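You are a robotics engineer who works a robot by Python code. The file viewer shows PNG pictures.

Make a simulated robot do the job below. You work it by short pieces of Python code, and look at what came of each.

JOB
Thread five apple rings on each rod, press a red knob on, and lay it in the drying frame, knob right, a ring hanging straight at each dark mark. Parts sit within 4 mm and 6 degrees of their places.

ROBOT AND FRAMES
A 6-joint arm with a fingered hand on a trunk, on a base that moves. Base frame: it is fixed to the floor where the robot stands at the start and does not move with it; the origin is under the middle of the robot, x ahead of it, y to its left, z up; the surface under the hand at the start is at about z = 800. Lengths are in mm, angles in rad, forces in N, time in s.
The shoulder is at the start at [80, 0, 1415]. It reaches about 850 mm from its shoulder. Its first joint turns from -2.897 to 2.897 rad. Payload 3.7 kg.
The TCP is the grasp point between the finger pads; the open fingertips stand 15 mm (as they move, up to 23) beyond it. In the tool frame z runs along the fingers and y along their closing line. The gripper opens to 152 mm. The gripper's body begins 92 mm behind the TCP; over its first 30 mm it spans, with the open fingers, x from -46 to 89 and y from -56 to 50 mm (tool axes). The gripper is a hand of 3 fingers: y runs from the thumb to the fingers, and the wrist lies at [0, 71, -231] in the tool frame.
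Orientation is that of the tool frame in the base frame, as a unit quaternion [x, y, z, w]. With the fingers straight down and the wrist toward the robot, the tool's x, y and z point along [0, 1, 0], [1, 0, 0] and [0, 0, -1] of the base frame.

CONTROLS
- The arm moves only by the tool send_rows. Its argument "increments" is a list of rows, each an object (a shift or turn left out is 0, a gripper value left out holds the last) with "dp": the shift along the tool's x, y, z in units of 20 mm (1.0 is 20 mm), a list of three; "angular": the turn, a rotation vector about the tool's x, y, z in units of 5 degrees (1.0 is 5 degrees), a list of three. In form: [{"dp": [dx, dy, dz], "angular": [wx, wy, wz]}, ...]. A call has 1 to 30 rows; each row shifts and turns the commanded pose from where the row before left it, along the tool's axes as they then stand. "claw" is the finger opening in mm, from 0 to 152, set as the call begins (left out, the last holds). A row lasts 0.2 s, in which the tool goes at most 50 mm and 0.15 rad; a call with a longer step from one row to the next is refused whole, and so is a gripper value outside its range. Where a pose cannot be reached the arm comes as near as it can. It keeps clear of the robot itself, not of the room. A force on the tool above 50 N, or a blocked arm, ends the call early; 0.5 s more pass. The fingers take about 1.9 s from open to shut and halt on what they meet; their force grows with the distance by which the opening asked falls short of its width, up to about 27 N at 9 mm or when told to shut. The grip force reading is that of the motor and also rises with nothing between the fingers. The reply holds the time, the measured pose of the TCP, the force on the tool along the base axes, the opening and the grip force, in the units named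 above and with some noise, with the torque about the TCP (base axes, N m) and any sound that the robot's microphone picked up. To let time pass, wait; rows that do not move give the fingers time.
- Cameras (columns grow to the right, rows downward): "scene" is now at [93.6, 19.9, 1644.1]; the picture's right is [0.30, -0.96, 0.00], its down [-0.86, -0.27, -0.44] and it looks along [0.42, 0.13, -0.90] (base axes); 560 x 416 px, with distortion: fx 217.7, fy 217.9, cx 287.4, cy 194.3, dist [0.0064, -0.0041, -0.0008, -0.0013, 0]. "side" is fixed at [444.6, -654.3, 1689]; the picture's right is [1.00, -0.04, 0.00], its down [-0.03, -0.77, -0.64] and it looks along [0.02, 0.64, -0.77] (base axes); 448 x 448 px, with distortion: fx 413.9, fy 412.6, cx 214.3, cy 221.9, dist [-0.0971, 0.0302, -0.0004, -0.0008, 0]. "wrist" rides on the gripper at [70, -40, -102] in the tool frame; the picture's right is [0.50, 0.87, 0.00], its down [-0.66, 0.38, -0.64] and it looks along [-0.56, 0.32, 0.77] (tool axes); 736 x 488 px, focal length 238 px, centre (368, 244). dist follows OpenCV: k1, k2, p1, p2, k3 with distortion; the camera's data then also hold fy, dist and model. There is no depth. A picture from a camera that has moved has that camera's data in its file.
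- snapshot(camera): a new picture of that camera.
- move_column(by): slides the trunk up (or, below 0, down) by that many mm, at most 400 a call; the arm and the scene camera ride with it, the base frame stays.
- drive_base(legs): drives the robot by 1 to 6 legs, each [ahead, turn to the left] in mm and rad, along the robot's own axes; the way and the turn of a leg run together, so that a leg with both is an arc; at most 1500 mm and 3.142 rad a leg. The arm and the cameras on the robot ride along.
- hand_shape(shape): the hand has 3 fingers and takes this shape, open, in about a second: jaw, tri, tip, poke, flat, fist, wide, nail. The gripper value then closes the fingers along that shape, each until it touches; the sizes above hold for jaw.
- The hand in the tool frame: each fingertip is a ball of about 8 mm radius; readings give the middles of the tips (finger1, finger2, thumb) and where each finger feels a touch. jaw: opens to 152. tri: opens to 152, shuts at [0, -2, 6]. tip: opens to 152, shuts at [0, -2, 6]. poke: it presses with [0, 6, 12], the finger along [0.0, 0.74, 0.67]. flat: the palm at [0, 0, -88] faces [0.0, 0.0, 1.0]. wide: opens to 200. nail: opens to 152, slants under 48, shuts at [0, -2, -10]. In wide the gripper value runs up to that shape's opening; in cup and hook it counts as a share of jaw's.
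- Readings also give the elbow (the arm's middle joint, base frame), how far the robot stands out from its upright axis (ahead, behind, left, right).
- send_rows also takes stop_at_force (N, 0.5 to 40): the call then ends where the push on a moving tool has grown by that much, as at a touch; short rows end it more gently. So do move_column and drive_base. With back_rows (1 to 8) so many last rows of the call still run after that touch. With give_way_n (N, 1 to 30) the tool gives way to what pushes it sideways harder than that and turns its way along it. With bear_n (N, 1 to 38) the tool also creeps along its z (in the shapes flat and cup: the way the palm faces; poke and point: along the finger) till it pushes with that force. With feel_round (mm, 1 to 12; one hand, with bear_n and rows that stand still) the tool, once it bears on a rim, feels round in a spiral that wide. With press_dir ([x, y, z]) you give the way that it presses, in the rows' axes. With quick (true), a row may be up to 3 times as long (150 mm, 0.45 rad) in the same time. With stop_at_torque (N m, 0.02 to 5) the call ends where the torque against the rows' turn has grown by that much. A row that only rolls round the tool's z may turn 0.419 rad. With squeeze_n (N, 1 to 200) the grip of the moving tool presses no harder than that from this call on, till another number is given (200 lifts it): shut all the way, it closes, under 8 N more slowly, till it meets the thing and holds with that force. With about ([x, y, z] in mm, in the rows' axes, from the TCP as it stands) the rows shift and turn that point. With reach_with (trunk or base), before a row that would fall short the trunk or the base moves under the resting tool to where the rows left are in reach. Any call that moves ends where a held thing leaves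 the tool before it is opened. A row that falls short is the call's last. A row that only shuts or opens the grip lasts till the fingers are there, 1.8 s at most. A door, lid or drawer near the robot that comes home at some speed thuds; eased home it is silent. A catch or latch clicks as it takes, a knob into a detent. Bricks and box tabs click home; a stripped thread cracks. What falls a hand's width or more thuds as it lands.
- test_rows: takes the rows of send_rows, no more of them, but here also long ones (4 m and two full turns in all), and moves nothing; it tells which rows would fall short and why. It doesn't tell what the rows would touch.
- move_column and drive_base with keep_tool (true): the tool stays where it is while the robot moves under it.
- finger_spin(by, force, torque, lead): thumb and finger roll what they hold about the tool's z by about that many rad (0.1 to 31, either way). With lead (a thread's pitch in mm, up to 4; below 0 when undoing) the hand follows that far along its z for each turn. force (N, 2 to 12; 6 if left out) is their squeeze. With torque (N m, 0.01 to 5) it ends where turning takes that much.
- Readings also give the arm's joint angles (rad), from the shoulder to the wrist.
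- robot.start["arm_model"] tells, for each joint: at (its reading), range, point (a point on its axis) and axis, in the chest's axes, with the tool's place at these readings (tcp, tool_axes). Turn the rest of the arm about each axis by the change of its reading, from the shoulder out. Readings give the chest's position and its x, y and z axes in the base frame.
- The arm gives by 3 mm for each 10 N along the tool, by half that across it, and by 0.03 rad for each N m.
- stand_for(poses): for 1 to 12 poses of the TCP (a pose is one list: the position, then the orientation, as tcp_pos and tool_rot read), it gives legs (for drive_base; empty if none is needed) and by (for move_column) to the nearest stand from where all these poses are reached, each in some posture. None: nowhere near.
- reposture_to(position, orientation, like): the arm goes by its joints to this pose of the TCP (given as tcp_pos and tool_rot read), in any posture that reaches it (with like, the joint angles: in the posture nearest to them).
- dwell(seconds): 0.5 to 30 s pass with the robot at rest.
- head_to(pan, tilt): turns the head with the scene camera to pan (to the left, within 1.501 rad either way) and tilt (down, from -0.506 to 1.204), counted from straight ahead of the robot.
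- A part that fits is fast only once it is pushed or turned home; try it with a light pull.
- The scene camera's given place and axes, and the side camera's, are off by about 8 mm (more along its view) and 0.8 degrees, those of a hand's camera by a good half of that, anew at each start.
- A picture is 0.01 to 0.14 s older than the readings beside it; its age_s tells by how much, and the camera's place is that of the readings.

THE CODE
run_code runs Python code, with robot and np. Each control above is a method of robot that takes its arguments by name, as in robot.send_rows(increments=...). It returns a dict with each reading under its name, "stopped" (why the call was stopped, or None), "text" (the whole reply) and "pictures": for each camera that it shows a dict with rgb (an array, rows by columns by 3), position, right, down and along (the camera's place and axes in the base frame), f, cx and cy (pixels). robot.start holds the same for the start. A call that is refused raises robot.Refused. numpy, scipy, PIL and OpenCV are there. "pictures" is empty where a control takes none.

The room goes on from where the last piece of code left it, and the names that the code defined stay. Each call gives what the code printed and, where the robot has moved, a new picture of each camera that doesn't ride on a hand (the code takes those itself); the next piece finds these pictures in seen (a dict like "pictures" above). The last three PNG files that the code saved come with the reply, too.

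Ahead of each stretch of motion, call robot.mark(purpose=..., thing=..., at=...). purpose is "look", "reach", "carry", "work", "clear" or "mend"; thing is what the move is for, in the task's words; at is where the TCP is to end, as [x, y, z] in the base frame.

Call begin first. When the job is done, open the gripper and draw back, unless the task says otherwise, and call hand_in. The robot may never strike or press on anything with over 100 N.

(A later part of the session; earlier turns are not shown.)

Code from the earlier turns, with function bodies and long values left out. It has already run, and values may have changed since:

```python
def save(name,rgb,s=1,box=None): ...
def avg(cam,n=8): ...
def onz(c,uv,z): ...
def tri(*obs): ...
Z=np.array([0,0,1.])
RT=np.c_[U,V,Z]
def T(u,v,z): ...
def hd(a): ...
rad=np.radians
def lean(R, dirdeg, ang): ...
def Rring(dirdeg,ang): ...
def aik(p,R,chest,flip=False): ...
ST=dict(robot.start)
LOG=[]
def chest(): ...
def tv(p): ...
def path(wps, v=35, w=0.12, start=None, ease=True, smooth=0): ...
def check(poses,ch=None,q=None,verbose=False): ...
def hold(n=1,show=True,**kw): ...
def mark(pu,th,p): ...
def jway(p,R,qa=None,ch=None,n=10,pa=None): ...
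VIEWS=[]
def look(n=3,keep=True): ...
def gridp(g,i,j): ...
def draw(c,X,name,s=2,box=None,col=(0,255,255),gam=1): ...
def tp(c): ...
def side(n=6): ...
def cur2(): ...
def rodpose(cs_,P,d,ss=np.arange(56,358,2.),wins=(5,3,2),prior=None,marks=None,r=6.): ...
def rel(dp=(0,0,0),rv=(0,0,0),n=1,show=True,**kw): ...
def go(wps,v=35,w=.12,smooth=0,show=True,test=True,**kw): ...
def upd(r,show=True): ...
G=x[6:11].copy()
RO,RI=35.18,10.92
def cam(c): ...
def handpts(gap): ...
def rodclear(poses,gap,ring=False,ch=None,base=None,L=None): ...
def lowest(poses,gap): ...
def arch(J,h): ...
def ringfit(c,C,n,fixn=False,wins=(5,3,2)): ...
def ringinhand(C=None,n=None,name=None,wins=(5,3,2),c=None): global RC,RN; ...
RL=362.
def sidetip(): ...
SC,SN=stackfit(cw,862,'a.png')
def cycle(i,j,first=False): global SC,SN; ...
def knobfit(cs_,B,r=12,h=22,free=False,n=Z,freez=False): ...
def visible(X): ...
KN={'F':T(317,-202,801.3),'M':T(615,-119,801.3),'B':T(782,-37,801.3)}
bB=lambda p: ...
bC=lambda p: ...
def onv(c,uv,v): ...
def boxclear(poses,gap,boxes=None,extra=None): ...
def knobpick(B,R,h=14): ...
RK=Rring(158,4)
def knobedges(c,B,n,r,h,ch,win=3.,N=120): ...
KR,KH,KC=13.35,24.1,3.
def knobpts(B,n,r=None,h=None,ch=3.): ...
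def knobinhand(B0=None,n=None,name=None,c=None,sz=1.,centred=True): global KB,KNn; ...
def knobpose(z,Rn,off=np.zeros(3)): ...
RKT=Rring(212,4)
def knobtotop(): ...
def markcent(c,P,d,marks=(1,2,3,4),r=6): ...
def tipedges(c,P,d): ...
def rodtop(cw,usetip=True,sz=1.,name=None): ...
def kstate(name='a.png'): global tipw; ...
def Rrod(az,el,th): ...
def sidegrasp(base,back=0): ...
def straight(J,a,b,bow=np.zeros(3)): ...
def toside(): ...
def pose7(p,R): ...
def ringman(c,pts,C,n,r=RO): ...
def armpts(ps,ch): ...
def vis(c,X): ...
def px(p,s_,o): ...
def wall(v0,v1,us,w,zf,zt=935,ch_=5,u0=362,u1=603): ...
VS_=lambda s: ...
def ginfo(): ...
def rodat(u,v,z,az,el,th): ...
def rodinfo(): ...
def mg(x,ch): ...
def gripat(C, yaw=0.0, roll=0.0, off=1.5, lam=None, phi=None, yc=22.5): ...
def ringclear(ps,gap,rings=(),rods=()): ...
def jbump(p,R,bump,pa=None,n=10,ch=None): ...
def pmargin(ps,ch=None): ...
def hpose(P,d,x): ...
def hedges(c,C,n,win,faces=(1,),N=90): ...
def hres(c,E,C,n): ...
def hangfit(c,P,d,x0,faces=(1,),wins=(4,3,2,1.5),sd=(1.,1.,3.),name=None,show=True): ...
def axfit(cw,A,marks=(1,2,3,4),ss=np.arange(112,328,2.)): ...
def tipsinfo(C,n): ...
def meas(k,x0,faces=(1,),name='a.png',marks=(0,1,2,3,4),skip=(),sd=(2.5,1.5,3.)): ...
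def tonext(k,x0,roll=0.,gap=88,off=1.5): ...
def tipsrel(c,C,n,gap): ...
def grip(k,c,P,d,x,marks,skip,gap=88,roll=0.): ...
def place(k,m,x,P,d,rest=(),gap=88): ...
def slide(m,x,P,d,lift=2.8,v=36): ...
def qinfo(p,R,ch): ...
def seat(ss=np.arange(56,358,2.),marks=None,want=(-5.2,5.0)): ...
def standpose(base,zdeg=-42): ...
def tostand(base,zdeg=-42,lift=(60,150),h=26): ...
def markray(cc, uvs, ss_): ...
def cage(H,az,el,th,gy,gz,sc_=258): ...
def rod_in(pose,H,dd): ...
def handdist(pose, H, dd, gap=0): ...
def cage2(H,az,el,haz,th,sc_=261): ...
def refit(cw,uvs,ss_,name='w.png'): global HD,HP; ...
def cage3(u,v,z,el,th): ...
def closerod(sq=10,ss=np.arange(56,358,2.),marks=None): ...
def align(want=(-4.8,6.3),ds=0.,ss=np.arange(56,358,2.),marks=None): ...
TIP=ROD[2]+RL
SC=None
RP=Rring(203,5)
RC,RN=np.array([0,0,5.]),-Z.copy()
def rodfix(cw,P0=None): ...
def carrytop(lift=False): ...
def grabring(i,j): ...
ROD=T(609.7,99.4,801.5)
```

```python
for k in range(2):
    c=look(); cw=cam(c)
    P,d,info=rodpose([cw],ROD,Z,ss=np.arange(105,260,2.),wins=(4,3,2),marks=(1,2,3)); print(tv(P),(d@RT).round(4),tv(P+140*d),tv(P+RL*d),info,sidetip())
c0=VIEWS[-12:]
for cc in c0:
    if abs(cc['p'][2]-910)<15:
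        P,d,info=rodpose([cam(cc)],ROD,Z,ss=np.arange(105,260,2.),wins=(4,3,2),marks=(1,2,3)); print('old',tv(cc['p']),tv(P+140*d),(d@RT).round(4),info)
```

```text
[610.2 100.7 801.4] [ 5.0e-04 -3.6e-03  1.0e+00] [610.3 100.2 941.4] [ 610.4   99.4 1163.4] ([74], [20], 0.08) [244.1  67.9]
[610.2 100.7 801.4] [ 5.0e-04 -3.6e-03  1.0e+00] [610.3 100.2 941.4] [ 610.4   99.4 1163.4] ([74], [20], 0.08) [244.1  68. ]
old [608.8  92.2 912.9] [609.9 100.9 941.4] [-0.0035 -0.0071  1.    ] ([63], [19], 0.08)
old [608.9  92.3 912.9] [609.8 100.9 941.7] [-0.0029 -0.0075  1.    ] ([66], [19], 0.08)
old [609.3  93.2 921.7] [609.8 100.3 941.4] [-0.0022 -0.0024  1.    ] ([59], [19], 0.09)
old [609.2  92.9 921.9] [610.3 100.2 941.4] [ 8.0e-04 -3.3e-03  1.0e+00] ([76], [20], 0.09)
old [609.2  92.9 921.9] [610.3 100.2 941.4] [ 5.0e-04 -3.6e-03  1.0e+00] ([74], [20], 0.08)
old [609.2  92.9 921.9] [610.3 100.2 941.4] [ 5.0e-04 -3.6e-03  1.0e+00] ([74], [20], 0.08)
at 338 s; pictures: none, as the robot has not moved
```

```python
ROD=T(610.1,99.9,801.5); sidetip0=sidetip()
def grabring(i,j):
    c=look(); cw=cam(c); C,n,info=ringfit(cw,gridp(G,i,j),Z); print('ring',tv(C),tv(C-gridp(G,i,j)),info); assert np.linalg.norm(C-gridp(G,i,j))<5 and n[2]>.998
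    go([(C-1.7*Z-RP@np.array([0,0,6.]),RP)],v=12)
    p,R=cur2(); ringinhand(R.T@(C-p),R.T@Z)
    e=RC-np.array([0,0,5.1])
    if e[2]>1.0 or e[2]<-1.8 or np.linalg.norm(e[:2])>3.5:
        rel(e); ringinhand(RC-e)
    hold(1,claw=0,squeeze_n=5); ringinhand(); assert 62<ST['finger_gap']<70 and RC[2]<6.3 and abs(RN[2])>.99
cycle(1,4)
```

```text
rows 8 margin 0.56 jump 0.13 end [-0.28 -0.02  1.82 -0.4  -1.17 -2.44]
[25, 46, 72, 101, 130, 159, 173] [890, 895, 894, 885, 873, 858, 843, 835]
t 340.4 stop: None tcp [441.7 -58.9 852.6] F [-0.9, 0.3, -0.2] gap 81.6 gf 0.0 q [-0.28 -0.02  1.81 -0.39 -1.15 -2.44] cz 1398.0
ring [443.1 -55.3 823. ] [1.4 1.6 0.7] (120, 60, 0.11)
t 341.5 stop: None tcp [441.6 -54.9 828. ] F [-0.4, -0.4, 0.4] gap 81.6 gf 0.1 q [-0.29 -0.02  1.72 -0.43 -1.08 -2.38] cz 1398.0
ring in hand: top centre [ 0.1 -1.1  5.9] n [-0.077 -0.043 -0.996] tilt 5.1 az 209.0 (120, 60, 0.09)
t 342.8 stop: None tcp [441.8 -54.8 828.4] F [-0.5, 0.4, 0.1] gap 66.2 gf 4.9 q [-0.29 -0.02  1.72 -0.43 -1.08 -2.38] cz 1398.0
   > mean force: [0.11, 0.0, -0.05]
   > touch: [[30.7, 17.8, 6.9], [-31.0, 18.2, 8.1], [0.7, -35.1, 5.8]]
ring in hand: top centre [0.2 0.2 5.3] n [-0.081 -0.039 -0.996] tilt 5.1 az 206.0 (100, 60, 0.09)
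rows 13 margin 0.11 jump 0.17 end [-0.6   0.86  1.73 -0.53 -1.85 -2.49]
[171, 152, 130, 110, 91, 74, 59, 47, 37, 29, 21, 19, 17]
t 346.4 stop: None tcp [ 610.5  102.6 1186.1] F [-0.4, 0.6, -0.2] gap 65.7 gf 5.3 q [-0.61  0.86  1.71 -0.54 -1.83 -2.47] cz 1398.0
   > touch: [[30.0, 17.7, 5.9], [-29.5, 16.8, 6.8], [0.4, -35.3, 7.2]]
ring in hand: top centre [0.  0.1 5.6] n [-0.081 -0.051 -0.995] tilt 5.5 az 212.0 (97, 60, 0.1)
rod [610.   99.  801.5] (81, 20, array([0.1 , 0.07]))
t 350.9 stop: None tcp [605.3  92.7 936.5] F [0.4, 0.6, 0.4] gap 65.6 gf 4.9 q [-0.57  0.3   1.56 -0.57 -1.   -1.99] cz 1398.0
   > touch: [[30.0, 18.1, 6.7], [-30.3, 16.8, 6.7], [0.2, -35.0, 7.0]]
ring in hand: top centre [ 0.3 -0.1  5.7] n [-0.08  -0.052 -0.995] tilt 5.5 az 213.0 (90, 47, 0.1)
ring at [608.3  94.4 927.5] side tip [243.5  69. ]
t 352.3 stop: None tcp [605.2  92.7 936.7] F [0.6, 0.3, -0.3] gap 96.0 gf 0.0 q [-0.57  0.3   1.56 -0.57 -1.   -2.  ] cz 1398.0
   > mean force: [0.43, -0.24, 0.27]
side tip [243.5  68.2]
top ring [613.4 101.4 896.4] tilt 20.0 toward -14.0 (104, 43, 0.07)
at 352 s; pictures: scene, side, a.png
```

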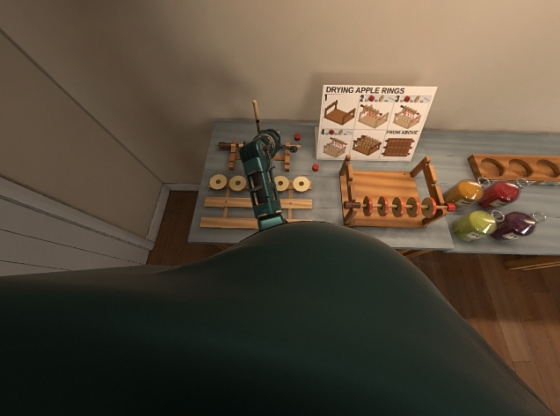

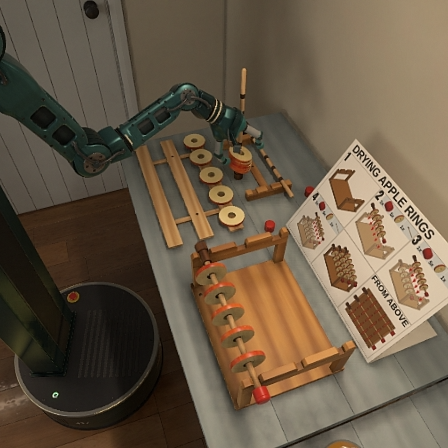

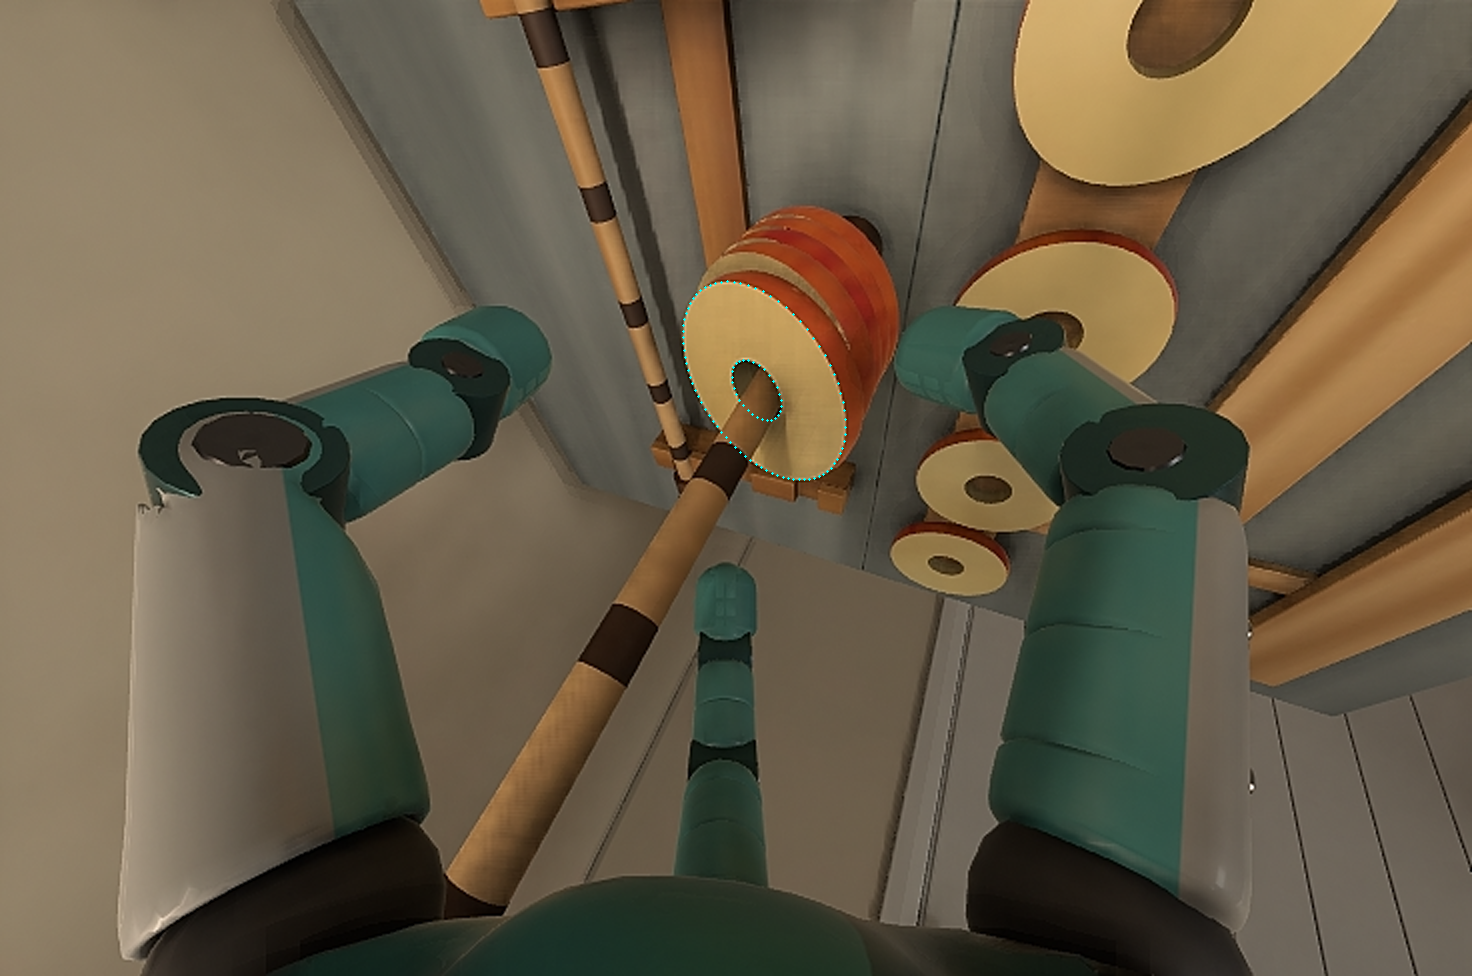

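```python
sd=side(6); sc=avg('scene',3)
for k in 'MB':
    B,r_,h_,info=knobfit([sd],KN[k],KR,KH); print(k,tv(KN[k]),'side',tv(B),info)
    try:
        B2_,r_,h_,info=knobfit([sc],KN[k],KR,KH); print('scene',tv(B2_),info)
    except Exception as e: print(e)
draw(sd,np.r_[knobpts(KN['M'],Z),knobpts(KN['B'],Z)],'d.png',5,(220,160,340,260))
# which hand direction suits knob M
for dr in range(150,290,15):
    Rk=Rring(dr,4); pk=knobpick(KN['M'],Rk,16); print(dr,qinfo(*pk,chest()),boxclear([pk,(pk[0]+35*Z,Rk)],36),rodclear([pk],36))
print(tv(RK[:,1]*100),RK@np.array([0,0,1]))
print([l for l in LOG[-3:]] if isinstance(LOG[-1],str) else type(LOG[-1]))
```

```text
M [ 615.9 -116.4  801.3] side [ 614.2 -119.2  801.3] ([42], 0.59)
scene [ 622.3 -121.4  801.3] ([22], 0.66)
B [781.1 -36.3 801.3] side [780.3 -39.9 801.3] ([34], 0.34)
scene [794.2 -43.3 801.3] ([22], 0.61)
150 None [45, 45] [76]
165 None [30, 33] [85]
180 (0.47, [-0.22, 0.74, 0.5, -0.75, -0.89, -1.76]) [15, 20] [101]
195 (0.66, [-0.18, 0.64, 0.69, -0.58, -0.79, -2.14]) [5, 12] [120]
210 (0.44, [-0.14, 0.6, 0.77, -0.33, -0.69, -2.56]) [2, 9] [141]
225 (-0.04, [-0.1, 0.59, 0.78, -0.0, -0.64, -3.05]) [15, 20] [151]
240 (0.26, [-0.06, 0.62, 0.73, 0.33, -0.67, 2.74]) [36, 40] [157]
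255 (0.55, [-0.02, 0.7, 0.58, 0.6, -0.73, 2.29]) [42, 42] [167]
270 None [42, 42] [173]
285 None [48, 48] [169]
[-13.8  99.   -3.5] [ 0.06943527 -0.00668646 -0.99756405]
<class 'dict'>
at 352 s; pictures: d.png
```

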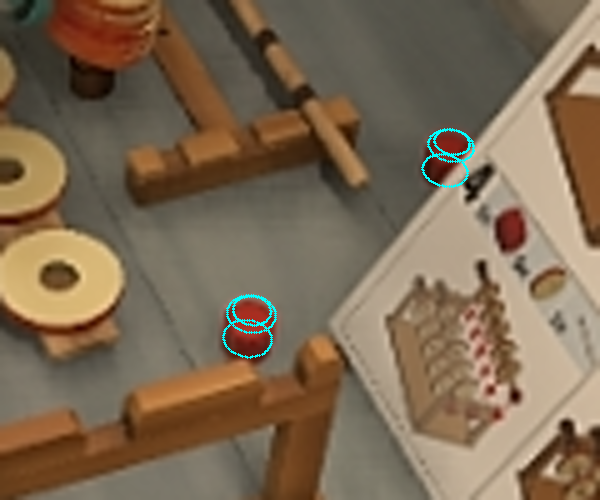

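```python
print('card bottom-left',tv(onz(sd,[286,225.5],801.3)),'bottom-right',tv(onz(sd,[371,361],801.3)))
save('s.png',sc['rgb'],5,(280,70,470,240)); save('d.png',sd['rgb'],4,(250,120,448,380))
```

```text
card bottom-left [[ 663.2 -126.5  801.3]] bottom-right [[ 675.  -546.4  801.3]]
at 352 s; pictures: s.png, d.png
```

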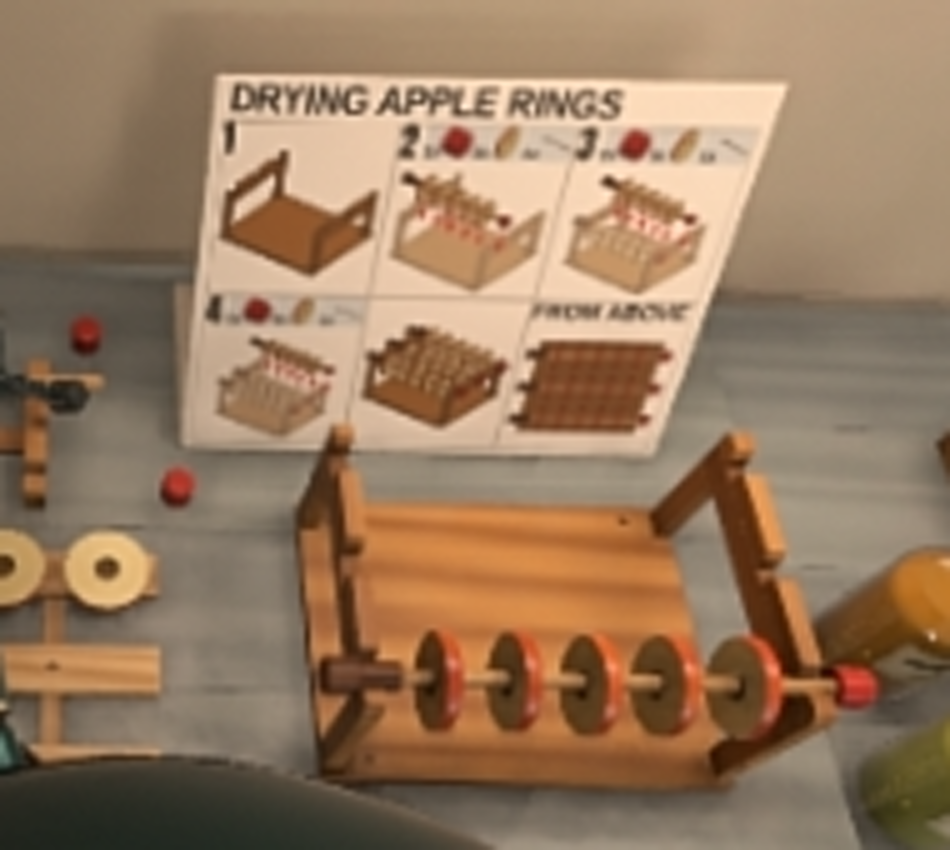

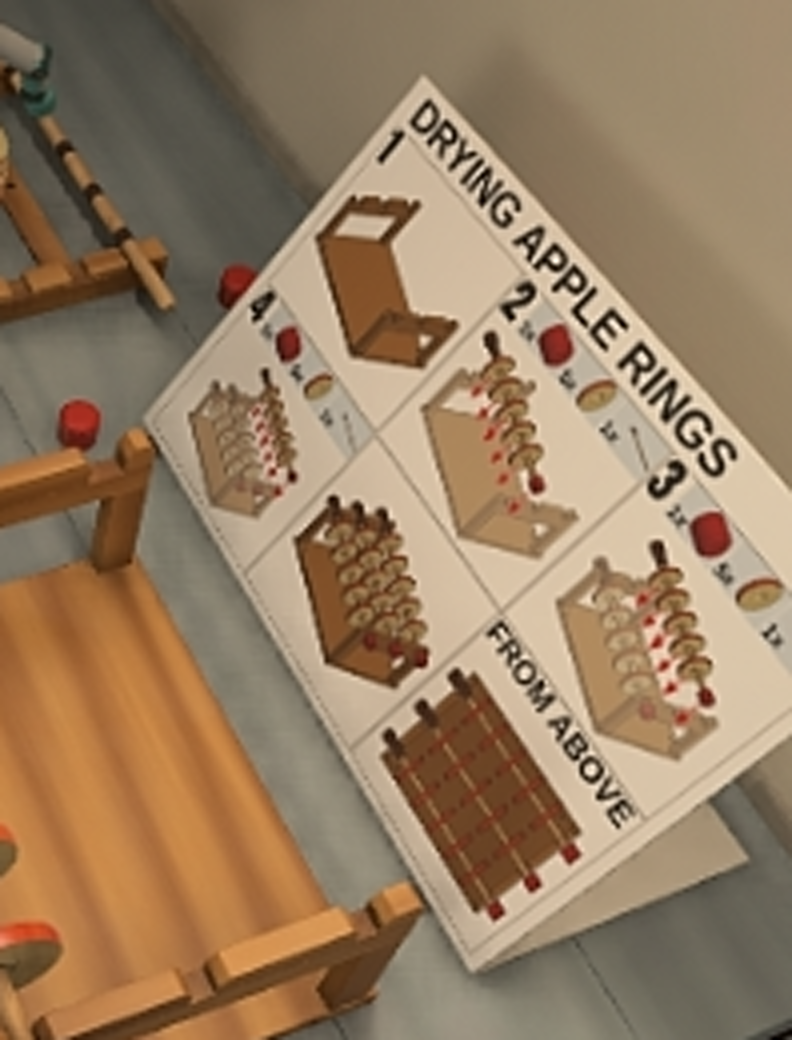

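```python
X_,e=tri((sd,[355.6,138.7]),(sc,[323.3,85.0])); print('card top-left',tv(X_),e)
X2_,e=tri((sd,[286,225.5]),(sc,[316.4,159])); print('card bottom-left',tv(X2_),e)
def cardclear(poses,gap,extra=None):
    hp,hr=handpts(gap); out=[]
    if extra is not None: hp=np.r_[hp,extra[0]]; hr=np.r_[hr,extra[1]]
    a=np.array([666,801.]); b=np.array([CT[0],CT[2]]); L_=np.linalg.norm(b-a); e=(b-a)/L_
    for p,R in poses:
        X=(p+hp@R.T)@RT; Y=X[:,[0,2]]-a; t=np.clip(Y@e,0,L_); d=np.linalg.norm(Y-t[:,None]*e,axis=1)
        out.append(int((np.hypot(d,np.clip(X[:,1]+124,0,None)+np.clip(-550-X[:,1],0,None))-hr).min()))
    return out
CT=tv(X_)
KN['M']=T(618,-118,801.3)
for dr in (170,175,180,185):
  for ln in (4,7):
    Rk=Rring(dr,ln); pk=knobpick(KN['M'],Rk,16); ps=[pk,(pk[0]+35*Z,Rk)]; print(dr,ln,qinfo(*pk,chest()),boxclear(ps,36),cardclear(ps,36))
```

```text
card top-left [ 807.4 -131.3 1077.7] [array([ 0.8, -1.1]), array([0.1, 0.9])]
card bottom-left [ 662.9 -131.5  812.3] [array([ 1.2, -1.2]), array([0.2, 1. ])]
170 4 None [23, 27] [32, 47]
170 7 (0.39, [-0.24, 0.77, 0.42, -0.84, -0.95, -1.51]) [24, 27] [33, 48]
175 4 None [18, 23] [30, 46]
175 7 (0.51, [-0.22, 0.71, 0.55, -0.79, -0.93, -1.65]) [18, 22] [31, 47]
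180 4 (0.42, [-0.22, 0.76, 0.45, -0.77, -0.87, -1.74]) [13, 19] [29, 44]
180 7 (0.6, [-0.21, 0.67, 0.63, -0.74, -0.89, -1.77]) [13, 18] [29, 45]
185 4 (0.52, [-0.2, 0.71, 0.55, -0.71, -0.84, -1.87]) [10, 16] [27, 43]
185 7 (0.65, [-0.2, 0.64, 0.69, -0.69, -0.85, -1.89]) [9, 14] [27, 43]
at 352 s; pictures: none, as the robot has not moved
```

```python
def stackclear(poses,gap,SC_=None,SN_=None,n=5):
    SC_=SC if SC_ is None else SC_; SN_=SN if SN_ is None else SN_; hp,hr=handpts(gap); out=[]
    for p,R in poses:
        X=p+hp@R.T; m=1e9
        for k in range(n):
            C=SC_-9.5*k*Z; h=(X-C)@SN_; ra=np.linalg.norm(X-C-np.outer(h,SN_),axis=1)
            m=min(m,(np.hypot(np.clip(h,0,None)+np.clip(-9-h,0,None),np.clip(ra-RO,0,None))-hr).min())
        out.append(int(np.floor(m)))
    return out
RK=Rring(178,6); pk=knobpick(KN['M'],RK,16); pre=(pk[0]+36*Z,RK)
p,R=cur2(); w1=(p+55*hd(rad(205))+22*Z,R); J=arch(jway(*pre,qa=aik(*w1,chest()),pa=w1),30)
pp=path([w1]+J,v=42,smooth=1.2); check(pp); print(rodclear(pp,70),rodclear(pp,40),stackclear(pp,70),boxclear(pp,40),cardclear(pp,40),lowest(pp,40),sep='\n'); print([tv(a).round().astype(int).tolist() for a,_ in pp])
```

```text
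rows 8 margin 0.81 jump 0.22 end [-0.22  0.63  0.85 -0.67 -1.07 -1.89]
[17, 14, 13, 28, 62, 77, 91, 101]
[7, 16, 21, 34, 68, 77, 91, 101]
[24, 36, 35, 36, 54, 81, 109, 125]
[203, 188, 167, 138, 107, 73, 38, 20]
[204, 197, 172, 133, 98, 67, 48, 45]
[916, 922, 920, 909, 893, 873, 851, 840]
[[588, 85, 944], [575, 63, 950], [581, 36, 947], [599, 2, 934], [612, -32, 916], [618, -67, 895], [619, -101, 871], [617, -118, 859]]
at 352 s; pictures: none, as the robot has not moved
```

```python
w1=(p+80*hd(rad(205))+24*Z,R); J=arch(jway(*pre,qa=aik(*w1,chest()),pa=w1),30)
pp=path([w1]+J,v=42,smooth=1.2); check(pp); rc=rodclear(pp,70); print(rc,rodclear(pp,40),stackclear(pp,70),boxclear(pp,40),lowest(pp,40),sep='\n'); assert min(rc)>15
mark('reach','red knob',pk[0]); r=go([w1]+J,v=42,smooth=1.2,claw=36); print(sidetip())
c=look(); cw=cam(c); B,r_,h_,info=knobfit([cw],KN['M'],KR,KH); print(tv(B),info); draw(cw,knobpts(B,Z),'w.png',3,(220,120,520,340))
```

```text
rows 9 margin 0.73 jump 0.23 end [-0.22  0.63  0.85 -0.67 -1.07 -1.89]
[17, 31, 34, 31, 39, 67, 82, 92, 101]
[7, 30, 40, 38, 45, 73, 82, 92, 101]
[23, 40, 43, 37, 38, 57, 82, 109, 125]
[202, 191, 176, 156, 130, 101, 69, 37, 20]
[913, 923, 925, 918, 906, 890, 871, 850, 840]
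t 354.6 stop: None tcp [ 620.6 -117.4  857.6] F [-0.1, 0.1, -0.1] gap 35.2 gf 0.1 q [-0.22  0.64  0.82 -0.67 -1.05 -1.87] cz 1398.0
[243.6  68.1]
[ 615.8 -118.1  801.3] ([176], 0.4)
at 355 s; pictures: scene, side, w.png
```

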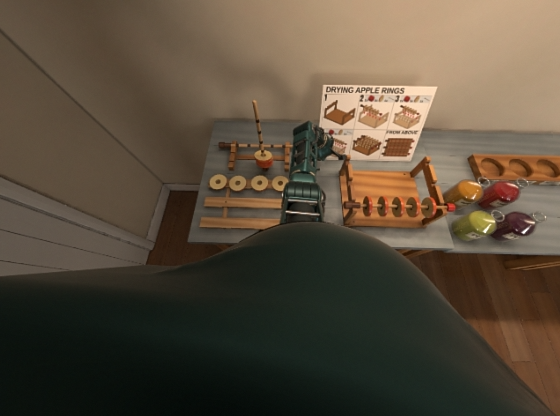

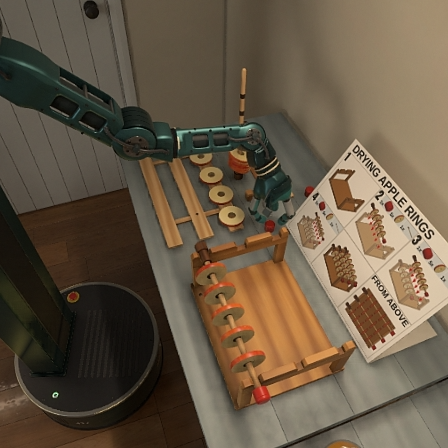

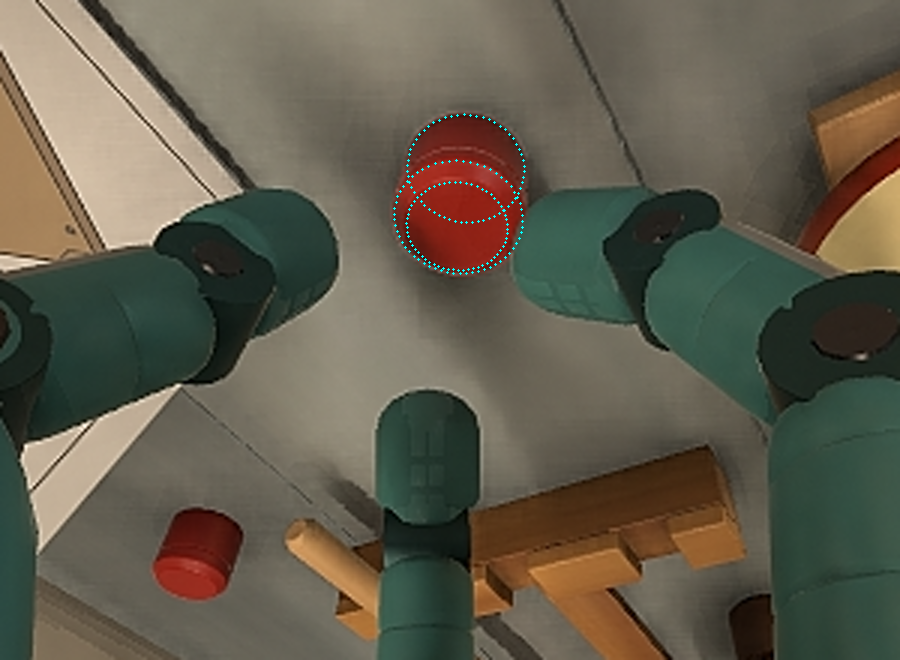

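```python
try:
    Bb,_,_,info=knobfit([cw],KN['B'],KR,KH); print('B',tv(Bb),info)
except Exception as e: print(e)
pk=knobpick(B,RK,16); r=go([pk],v=14); p,R=cur2(); c=knobinhand(R.T@(B-p),R.T@Z,name='w.png',centred=False); print((KB+KNn*(6-KB[2])/KNn[2]).round(1))
```

```text
B [780.6 -37.3 801.3] ([116], 0.26)
t 355.8 stop: None tcp [ 615.  -118.8  827. ] F [0.0, -0.6, -0.4] gap 35.2 gf 0.0 q [-0.22  0.69  0.6  -0.75 -0.93 -1.74] cz 1398.0
knob in hand: bottom [ 3.3  0.8 25.2] axis [-0.089 -0.052 -0.995] 113 0.14
[ 1.6 -0.2  6. ]
at 356 s; pictures: scene, side, w.png
```

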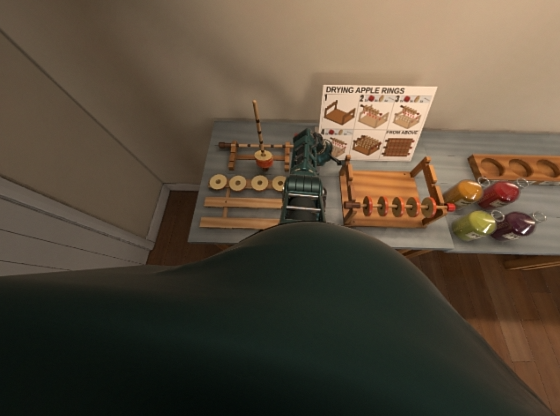

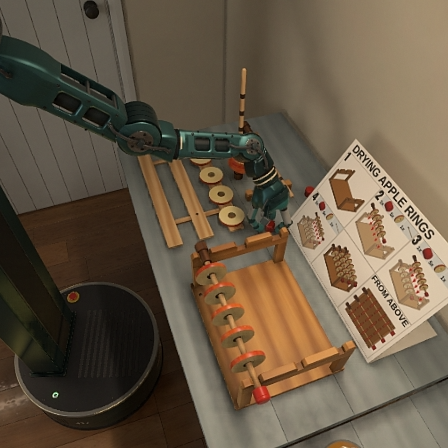

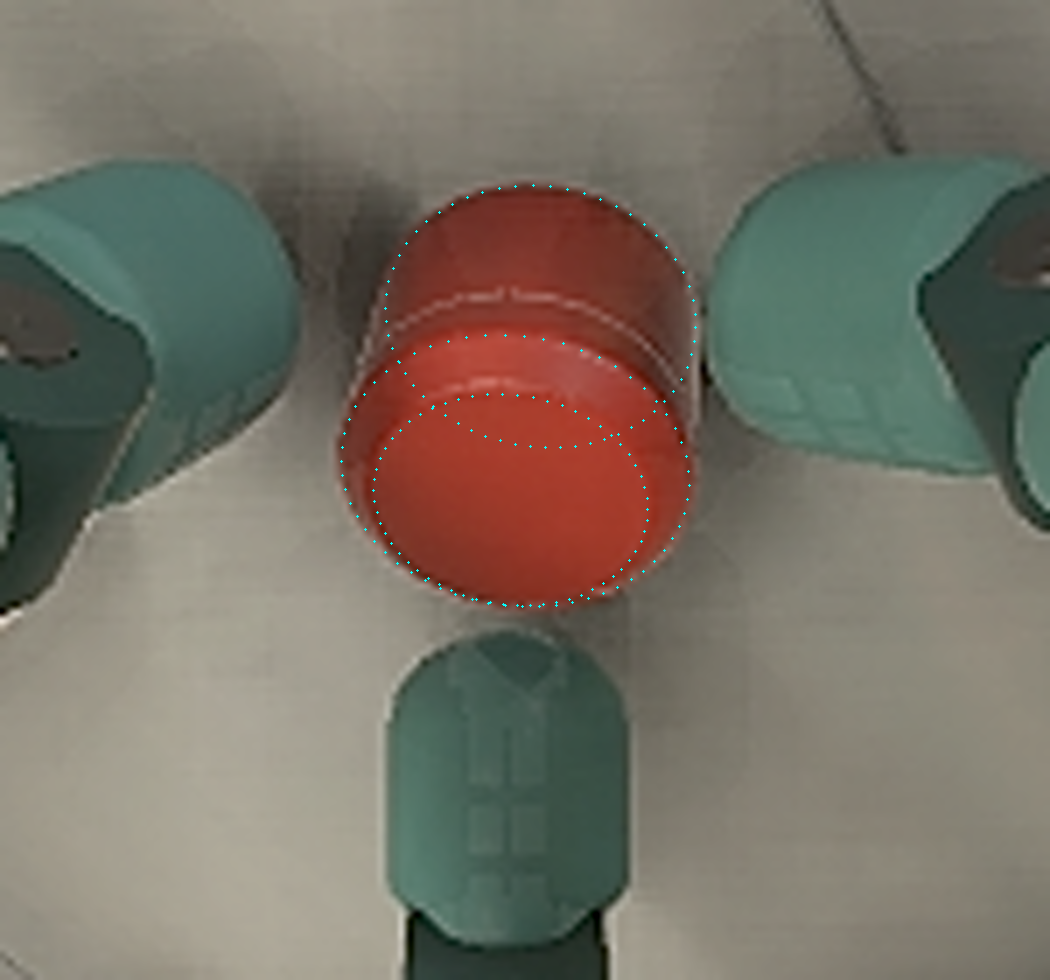

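```python
e=np.array([1.8,0,3.2]); rel(e); c=knobinhand(KB-e,centred=False); print((KB+KNn*(6-KB[2])/KNn[2]).round(1))
if 20.5<KB[2]<23.6:
    hold(1,claw=0,squeeze_n=14); c=knobinhand(name='w.png'); print(ST['fingertips'])
```

```text
t 356.3 stop: None tcp [ 616.4 -120.1  823.1] F [0.2, 0.8, 0.7] gap 35.2 gf 0.0 q [-0.22  0.7   0.58 -0.75 -0.91 -1.73] cz 1398.0
knob in hand: bottom [ 1.5  1.4 21.8] axis [-0.089 -0.052 -0.995] 119 0.16
[0.1 0.5 6. ]
t 357.6 stop: None tcp [ 616.2 -120.1  822.7] F [-0.1, 0.1, 0.6] gap 24.6 gf 13.0 q [-0.22  0.7   0.58 -0.76 -0.91 -1.73] cz 1398.0
   > mean force: [0.03, 0.09, 0.17]
   > touch: [[12.0, 7.2, 6.2], [-12.9, 6.8, 5.3], [-0.8, -12.3, 4.8]]
knob in hand: bottom [ 1.5  0.6 20.9] axis [-0.089 -0.052 -0.995] 90 0.27
[[15.6, 10.1, 6.0], [-17.4, 9.2, 5.0], [0.2, -19.0, 5.3]]
at 358 s; pictures: scene, side, w.png
```

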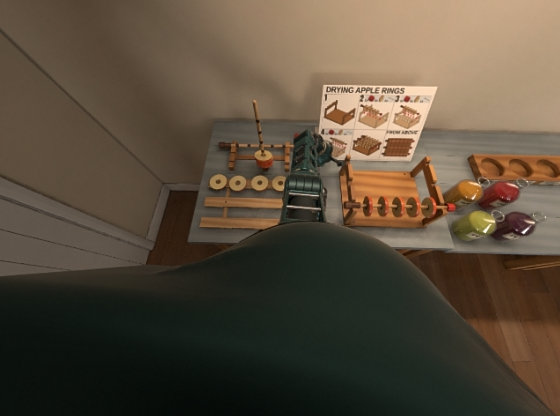

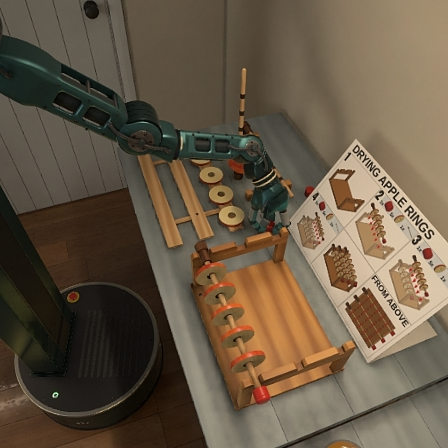

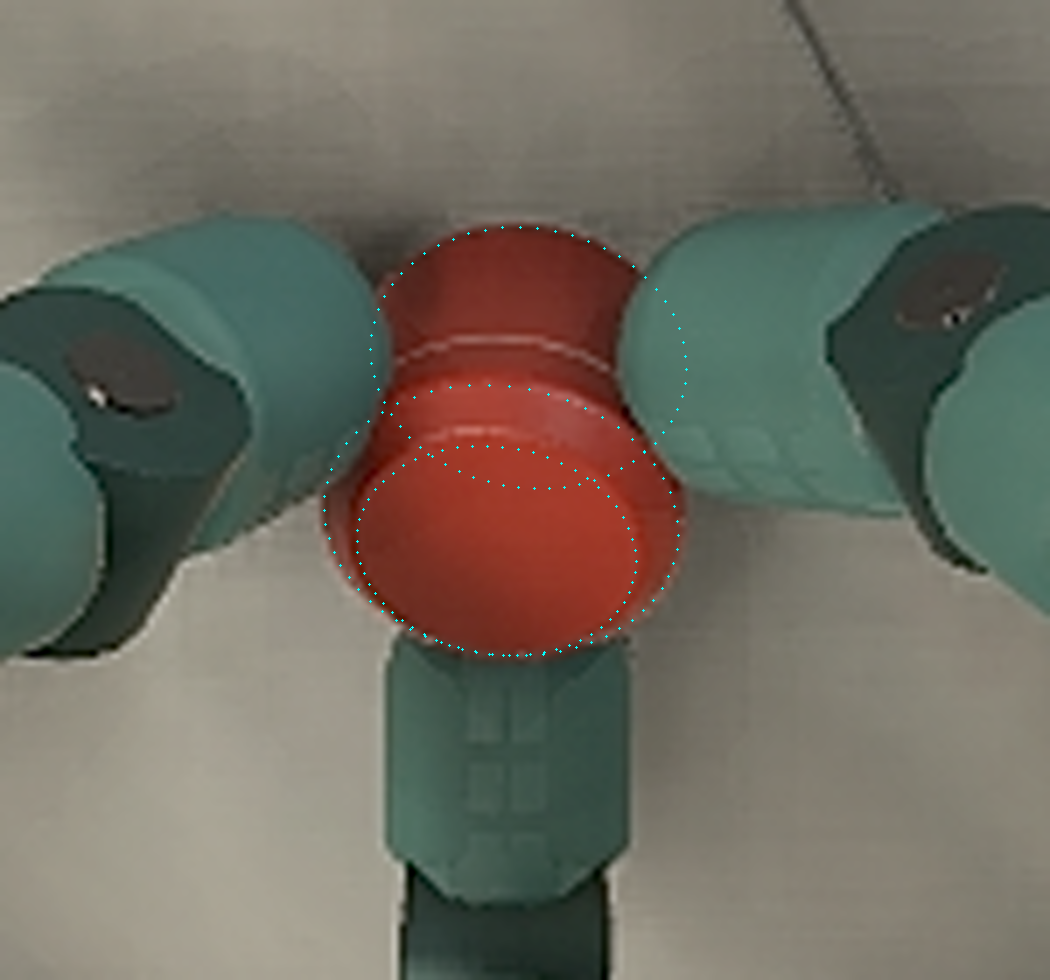

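```python
def knobtotop(lift=55,viadir=262):
    p,R=cur2(); top=knobpose(TIP+30,RKT); w1=(p+lift*Z,R)
    via=knobpose(TIP+26,Rring(210,4),55*hd(rad(viadir))); via=(via[0],lean(via[1],200,8))
    W=[w1]+jway(*via,n=6,qa=aik(*w1,chest()),pa=w1)+[top]; pp=path(W,v=42,smooth=1.2); check(pp); rc=rodclear(pp,30); bc=boxclear(pp,30); cc=cardclear(pp,30)
    kc=[int(np.linalg.norm(np.r_[((a+B_@KB)-ROD)[:2],max(0,(a+B_@KB)[2]-TIP)])-20) for a,B_ in pp]
    print(rc,bc,cc,kc,pmargin(pp),sep='\n'); assert min(rc)>12 and min(bc)>10 and min(cc)>12 and min(kc)>5
    mark('carry','red knob',knobpose(TIP,RKT)[0]); return go(W,v=42,smooth=1.2)
r=knobtotop(); c=knobinhand(); tipw=rodtop(cam(c),True,name='a.png'); print(sidetip())
```

```text
rows 13 margin 0.1 jump 0.21 end [-0.59  0.99  1.59 -0.48 -1.91 -2.64]
[103, 97, 87, 74, 72, 80, 82, 60, 39, 35, 25, 29, 32]
[14, 37, 73, 111, 144, 177, 212, 246, 282, 317, 351, 385, 402]
[41, 54, 63, 72, 86, 106, 129, 155, 186, 222, 255, 284, 296]
[200, 194, 184, 170, 155, 139, 120, 100, 78, 56, 32, 14, 10]
(0.1, 0.21)
t 360.8 stop: None tcp [ 608.7  100.5 1211.5] F [-0.8, -0.3, 0.1] gap 24.6 gf 13.7 q [-0.6   0.98  1.59 -0.49 -1.91 -2.64] cz 1399.1
   > touch: [[12.0, 6.8, 4.3], [-13.0, 7.0, 5.6], [-0.1, -13.9, 4.3]]
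knob in hand: bottom [ 1.4  0.4 20.8] axis [-0.089 -0.052 -0.995] 89 0.24
tip [ 609.2   98.2 1163.5] [5.e-04 2.e-04 1.e+00] 109 20 6 [0.11 0.33 0.64]
code47:5: RuntimeWarning: invalid value encountered in scalar divide
  rows_=w.sum(1); top=np.argmax(rows_>.5*np.median(rows_[-8:])); xs=(w[top+2:top+8]*np.arange(28)).sum()/w[top+2:top+8].sum()
[  nan -20.8]
at 361 s; pictures: scene, side, a.png
```

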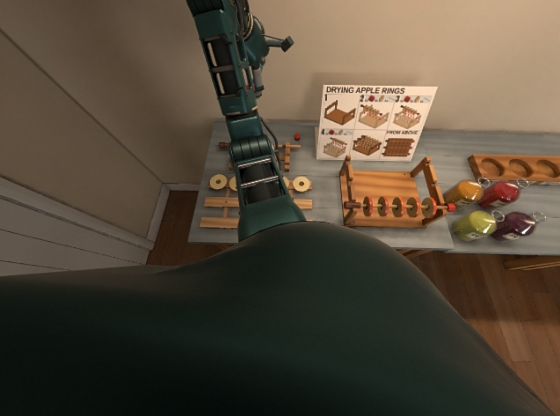

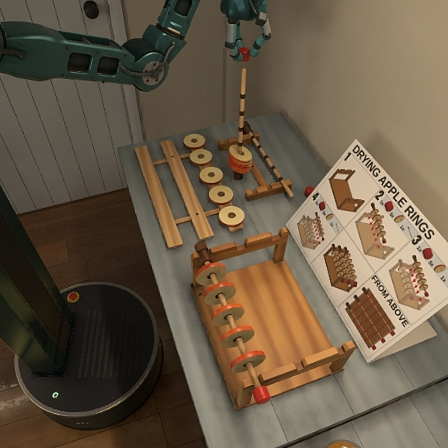

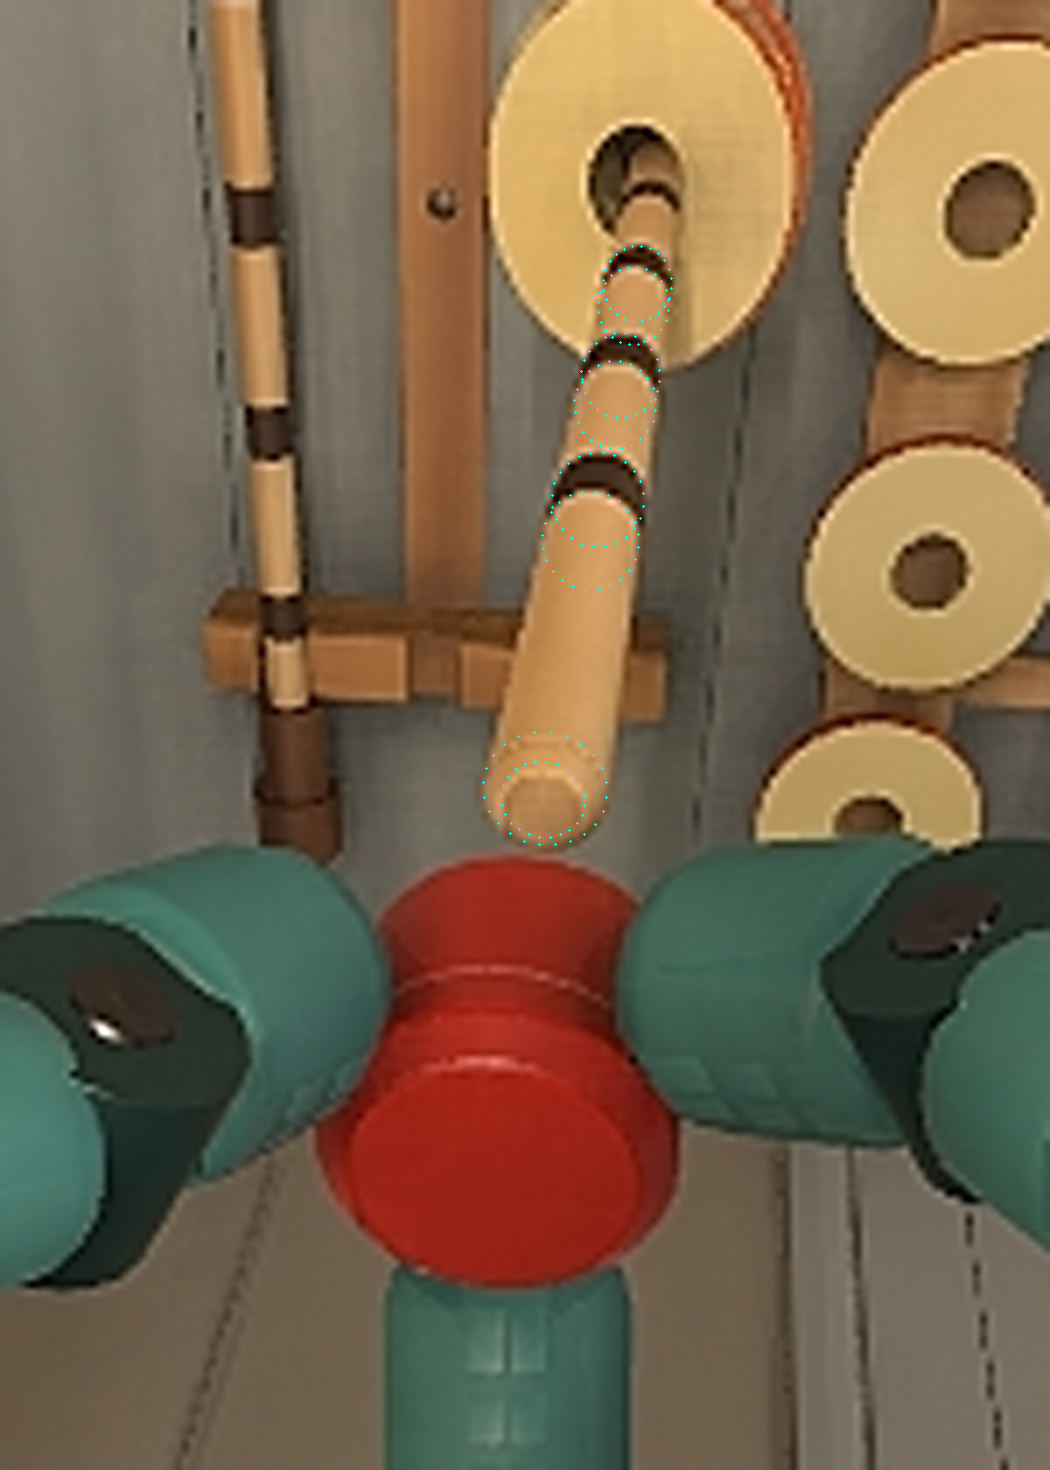

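```python
off=(tipw-ROD)*[1,1,0]; r=go([knobpose(TIP+6,RKT,off)],v=12); kstate(); p,R=cur2(); print('axis',(R@KNn)@RT)
```

```text
t 361.7 stop: None tcp [ 608.5   97.3 1189.9] F [0.6, 0.3, -0.1] gap 24.6 gf 14.1 q [-0.59  0.93  1.6  -0.48 -1.87 -2.62] cz 1396.8
   > touch: [[11.8, 5.5, 4.1], [-12.4, 6.4, 4.4], [0.0, -13.6, 5.2]]
knob in hand: bottom [ 1.5  0.3 20.7] axis [-0.089 -0.052 -0.995] 88 0.23
tip [ 609.9   99.2 1161.6] [-0.0012 -0.0017  1.    ] 104 20 0 [0.2  0.81 1.77]
knob bottom [ 608.7   96.9 1169.5] depth -6.0 tip-knob [ 1.2  2.3 -7.9] [[15.6, 9.4, 6.3], [-17.4, 10.3, 5.1], [0.2, -19.0, 5.3]]
axis [1.47450249e-04 3.56380672e-03 9.99993639e-01]
at 362 s; pictures: scene, side, a.png
```

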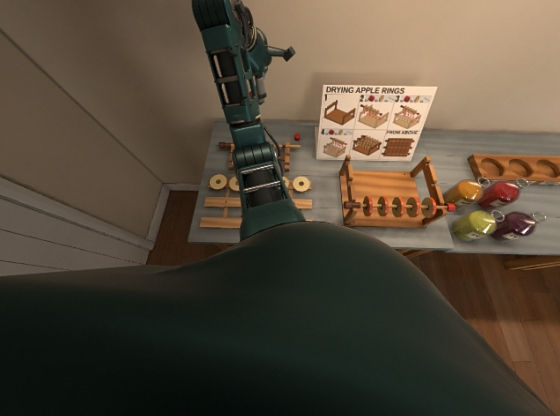

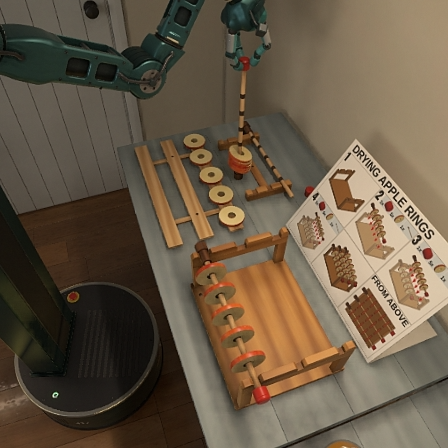

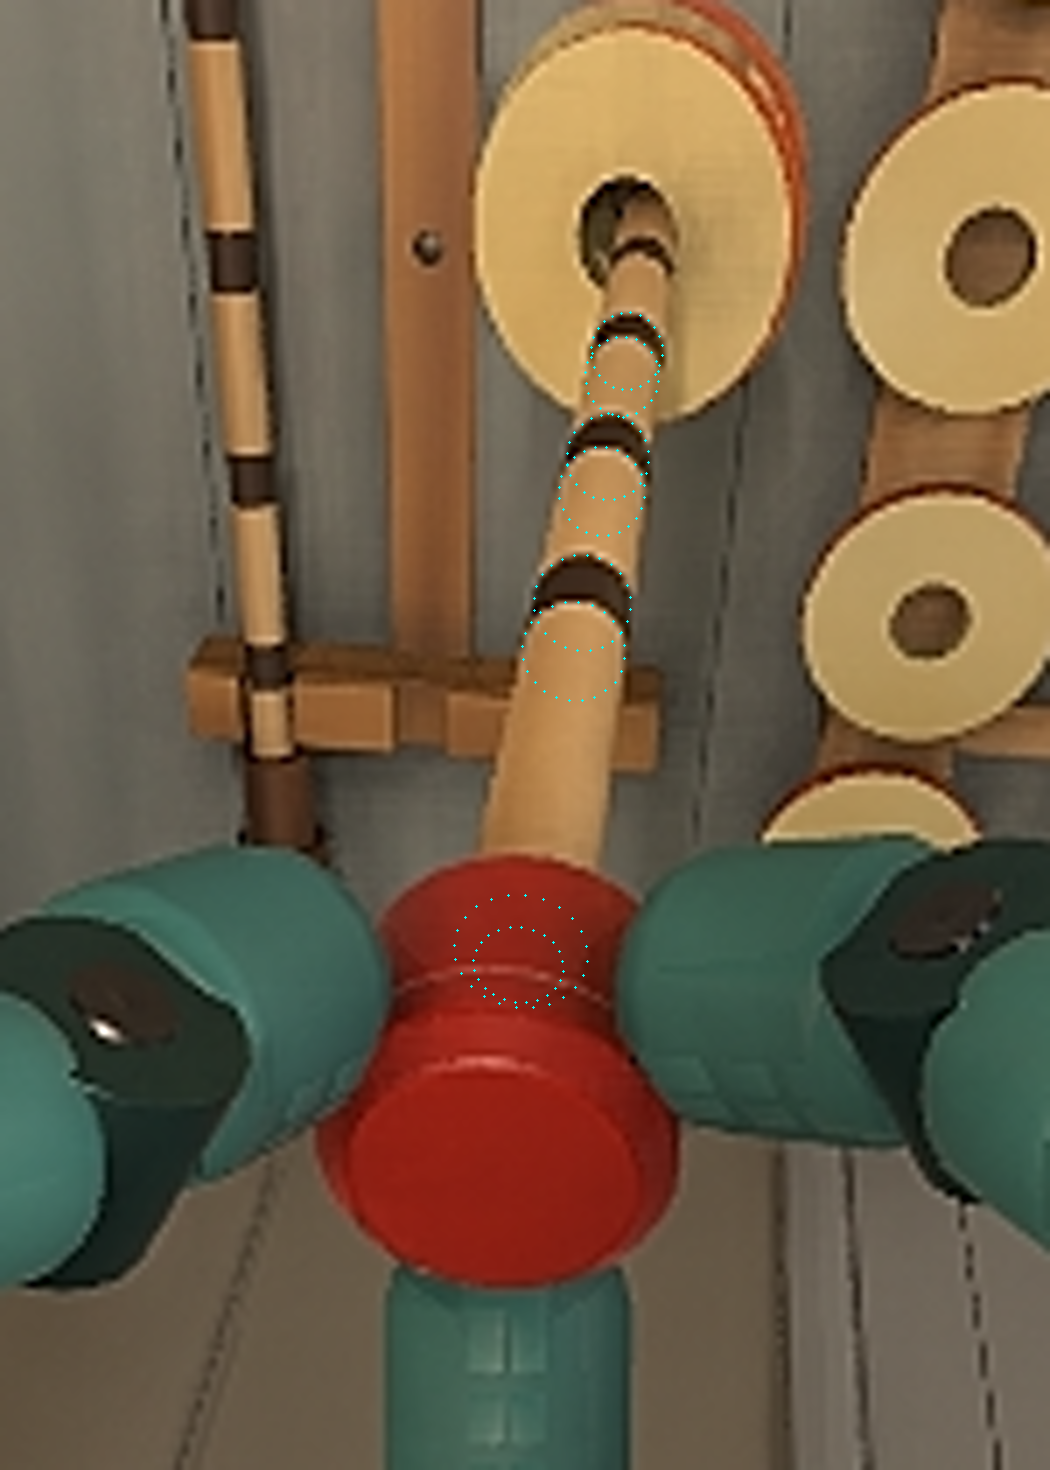

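```python
def koff(n=3):
    o=[]
    for k in range(n):
        c=knobinhand(sz=2); cw=cam(c); t=rodtop(cw,False,sz=.1); p,R=tp(c); o.append(t-(p+R@KB))
    o=np.array(o); print(tv(o)); return o.mean(0)
o=koff()
```

```text
knob in hand: bottom [ 1.5  0.3 20.7] axis [-0.089 -0.052 -0.995] 88 0.24
tip [ 609.8   98.4 1163.5] [-0.0014 -0.0037  1.    ] 101 20 0 [0.14 0.18 0.1 ]
knob in hand: bottom [ 1.5  0.3 20.7] axis [-0.089 -0.052 -0.995] 88 0.24
tip [ 609.8   98.4 1163.5] [-0.0014 -0.0036  1.    ] 102 20 0 [0.14 0.18 0.1 ]
knob in hand: bottom [ 1.5  0.3 20.7] axis [-0.089 -0.052 -0.995] 87 0.25
tip [ 609.8   98.4 1163.5] [-0.0014 -0.0037  1.    ] 103 20 0 [0.14 0.18 0.1 ]
[[ 1.7  1.8 -6.4]
 [ 1.7  1.8 -6.4]
 [ 1.7  1.8 -6.4]]
at 362 s; pictures: none, as the robot has not moved
```

```python
p,R=cur2(); mark('work','red knob',p-20*Z); lat=(o*[1,1,0])*.85
inc=[{'dp':(R.T@(lat/2-1.5*Z)/20).tolist()}]*2+[{'dp':(R.T@(-1.5*Z)/20).tolist()}]*14
r=upd(robot.send_rows(increments=inc,stop_at_force=4)); print(r['text'][-400:]); kstate()
```

```text
t 365.8 stop: stopped in row 16: the force on the tool changed by as much as was asked; the commanded pose now lies on the row's line, as far along as the tool got tcp [ 610.5   99.1 1169.3] F [0.7, -0.6, 0.5] gap 25.5 gf 13.6 q [-0.59  0.89  1.59 -0.47 -1.82 -2.6 ] cz 1396.8
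   > touch: [[11.7, 5.3, 5.0], [-13.0, 6.4, 4.8], [0.7, -14.0, 5.7]]
   > heard: snap
   > stopped in row 16: the force on the tool changed by as much as was asked; the commanded pose now lies on the row's line, as far along as the tool got
758.0, 82.0]
robot x, y, heading: [-5.6, 0.9, -0.001]
stands out: [623.0, 268.0, 330.0, 304.0]
chest position: [-3.1, -0.5, 1396.8]
chest axes: [[1.0, 0.0007, 0.0001], [-0.0007, 1.0, 0.0], [-0.0001, 0.0, 1.0]]
head pan, tilt: [0.3, 1.117]
heard: snap
stopped in row 16: the force on the tool changed by as much as was asked; the commanded pose now lies on the row's line, as far along as the tool got
knob in hand: bottom [ 1.4  0.4 20.4] axis [-0.089 -0.052 -0.995] 88 0.24
tip [ 611.    99.4 1162.8] [ 2.8e-03 -5.0e-04  1.0e+00] 92 20 0 [0.2  0.49 0.98]
knob bottom [ 611.    99.1 1149. ] depth 14.5 tip-knob [-0.   0.3 13.8] [[16.2, 8.9, 5.1], [-17.4, 10.3, 5.1], [0.2, -19.0, 5.3]]
at 366 s; pictures: scene, side, a.png
```

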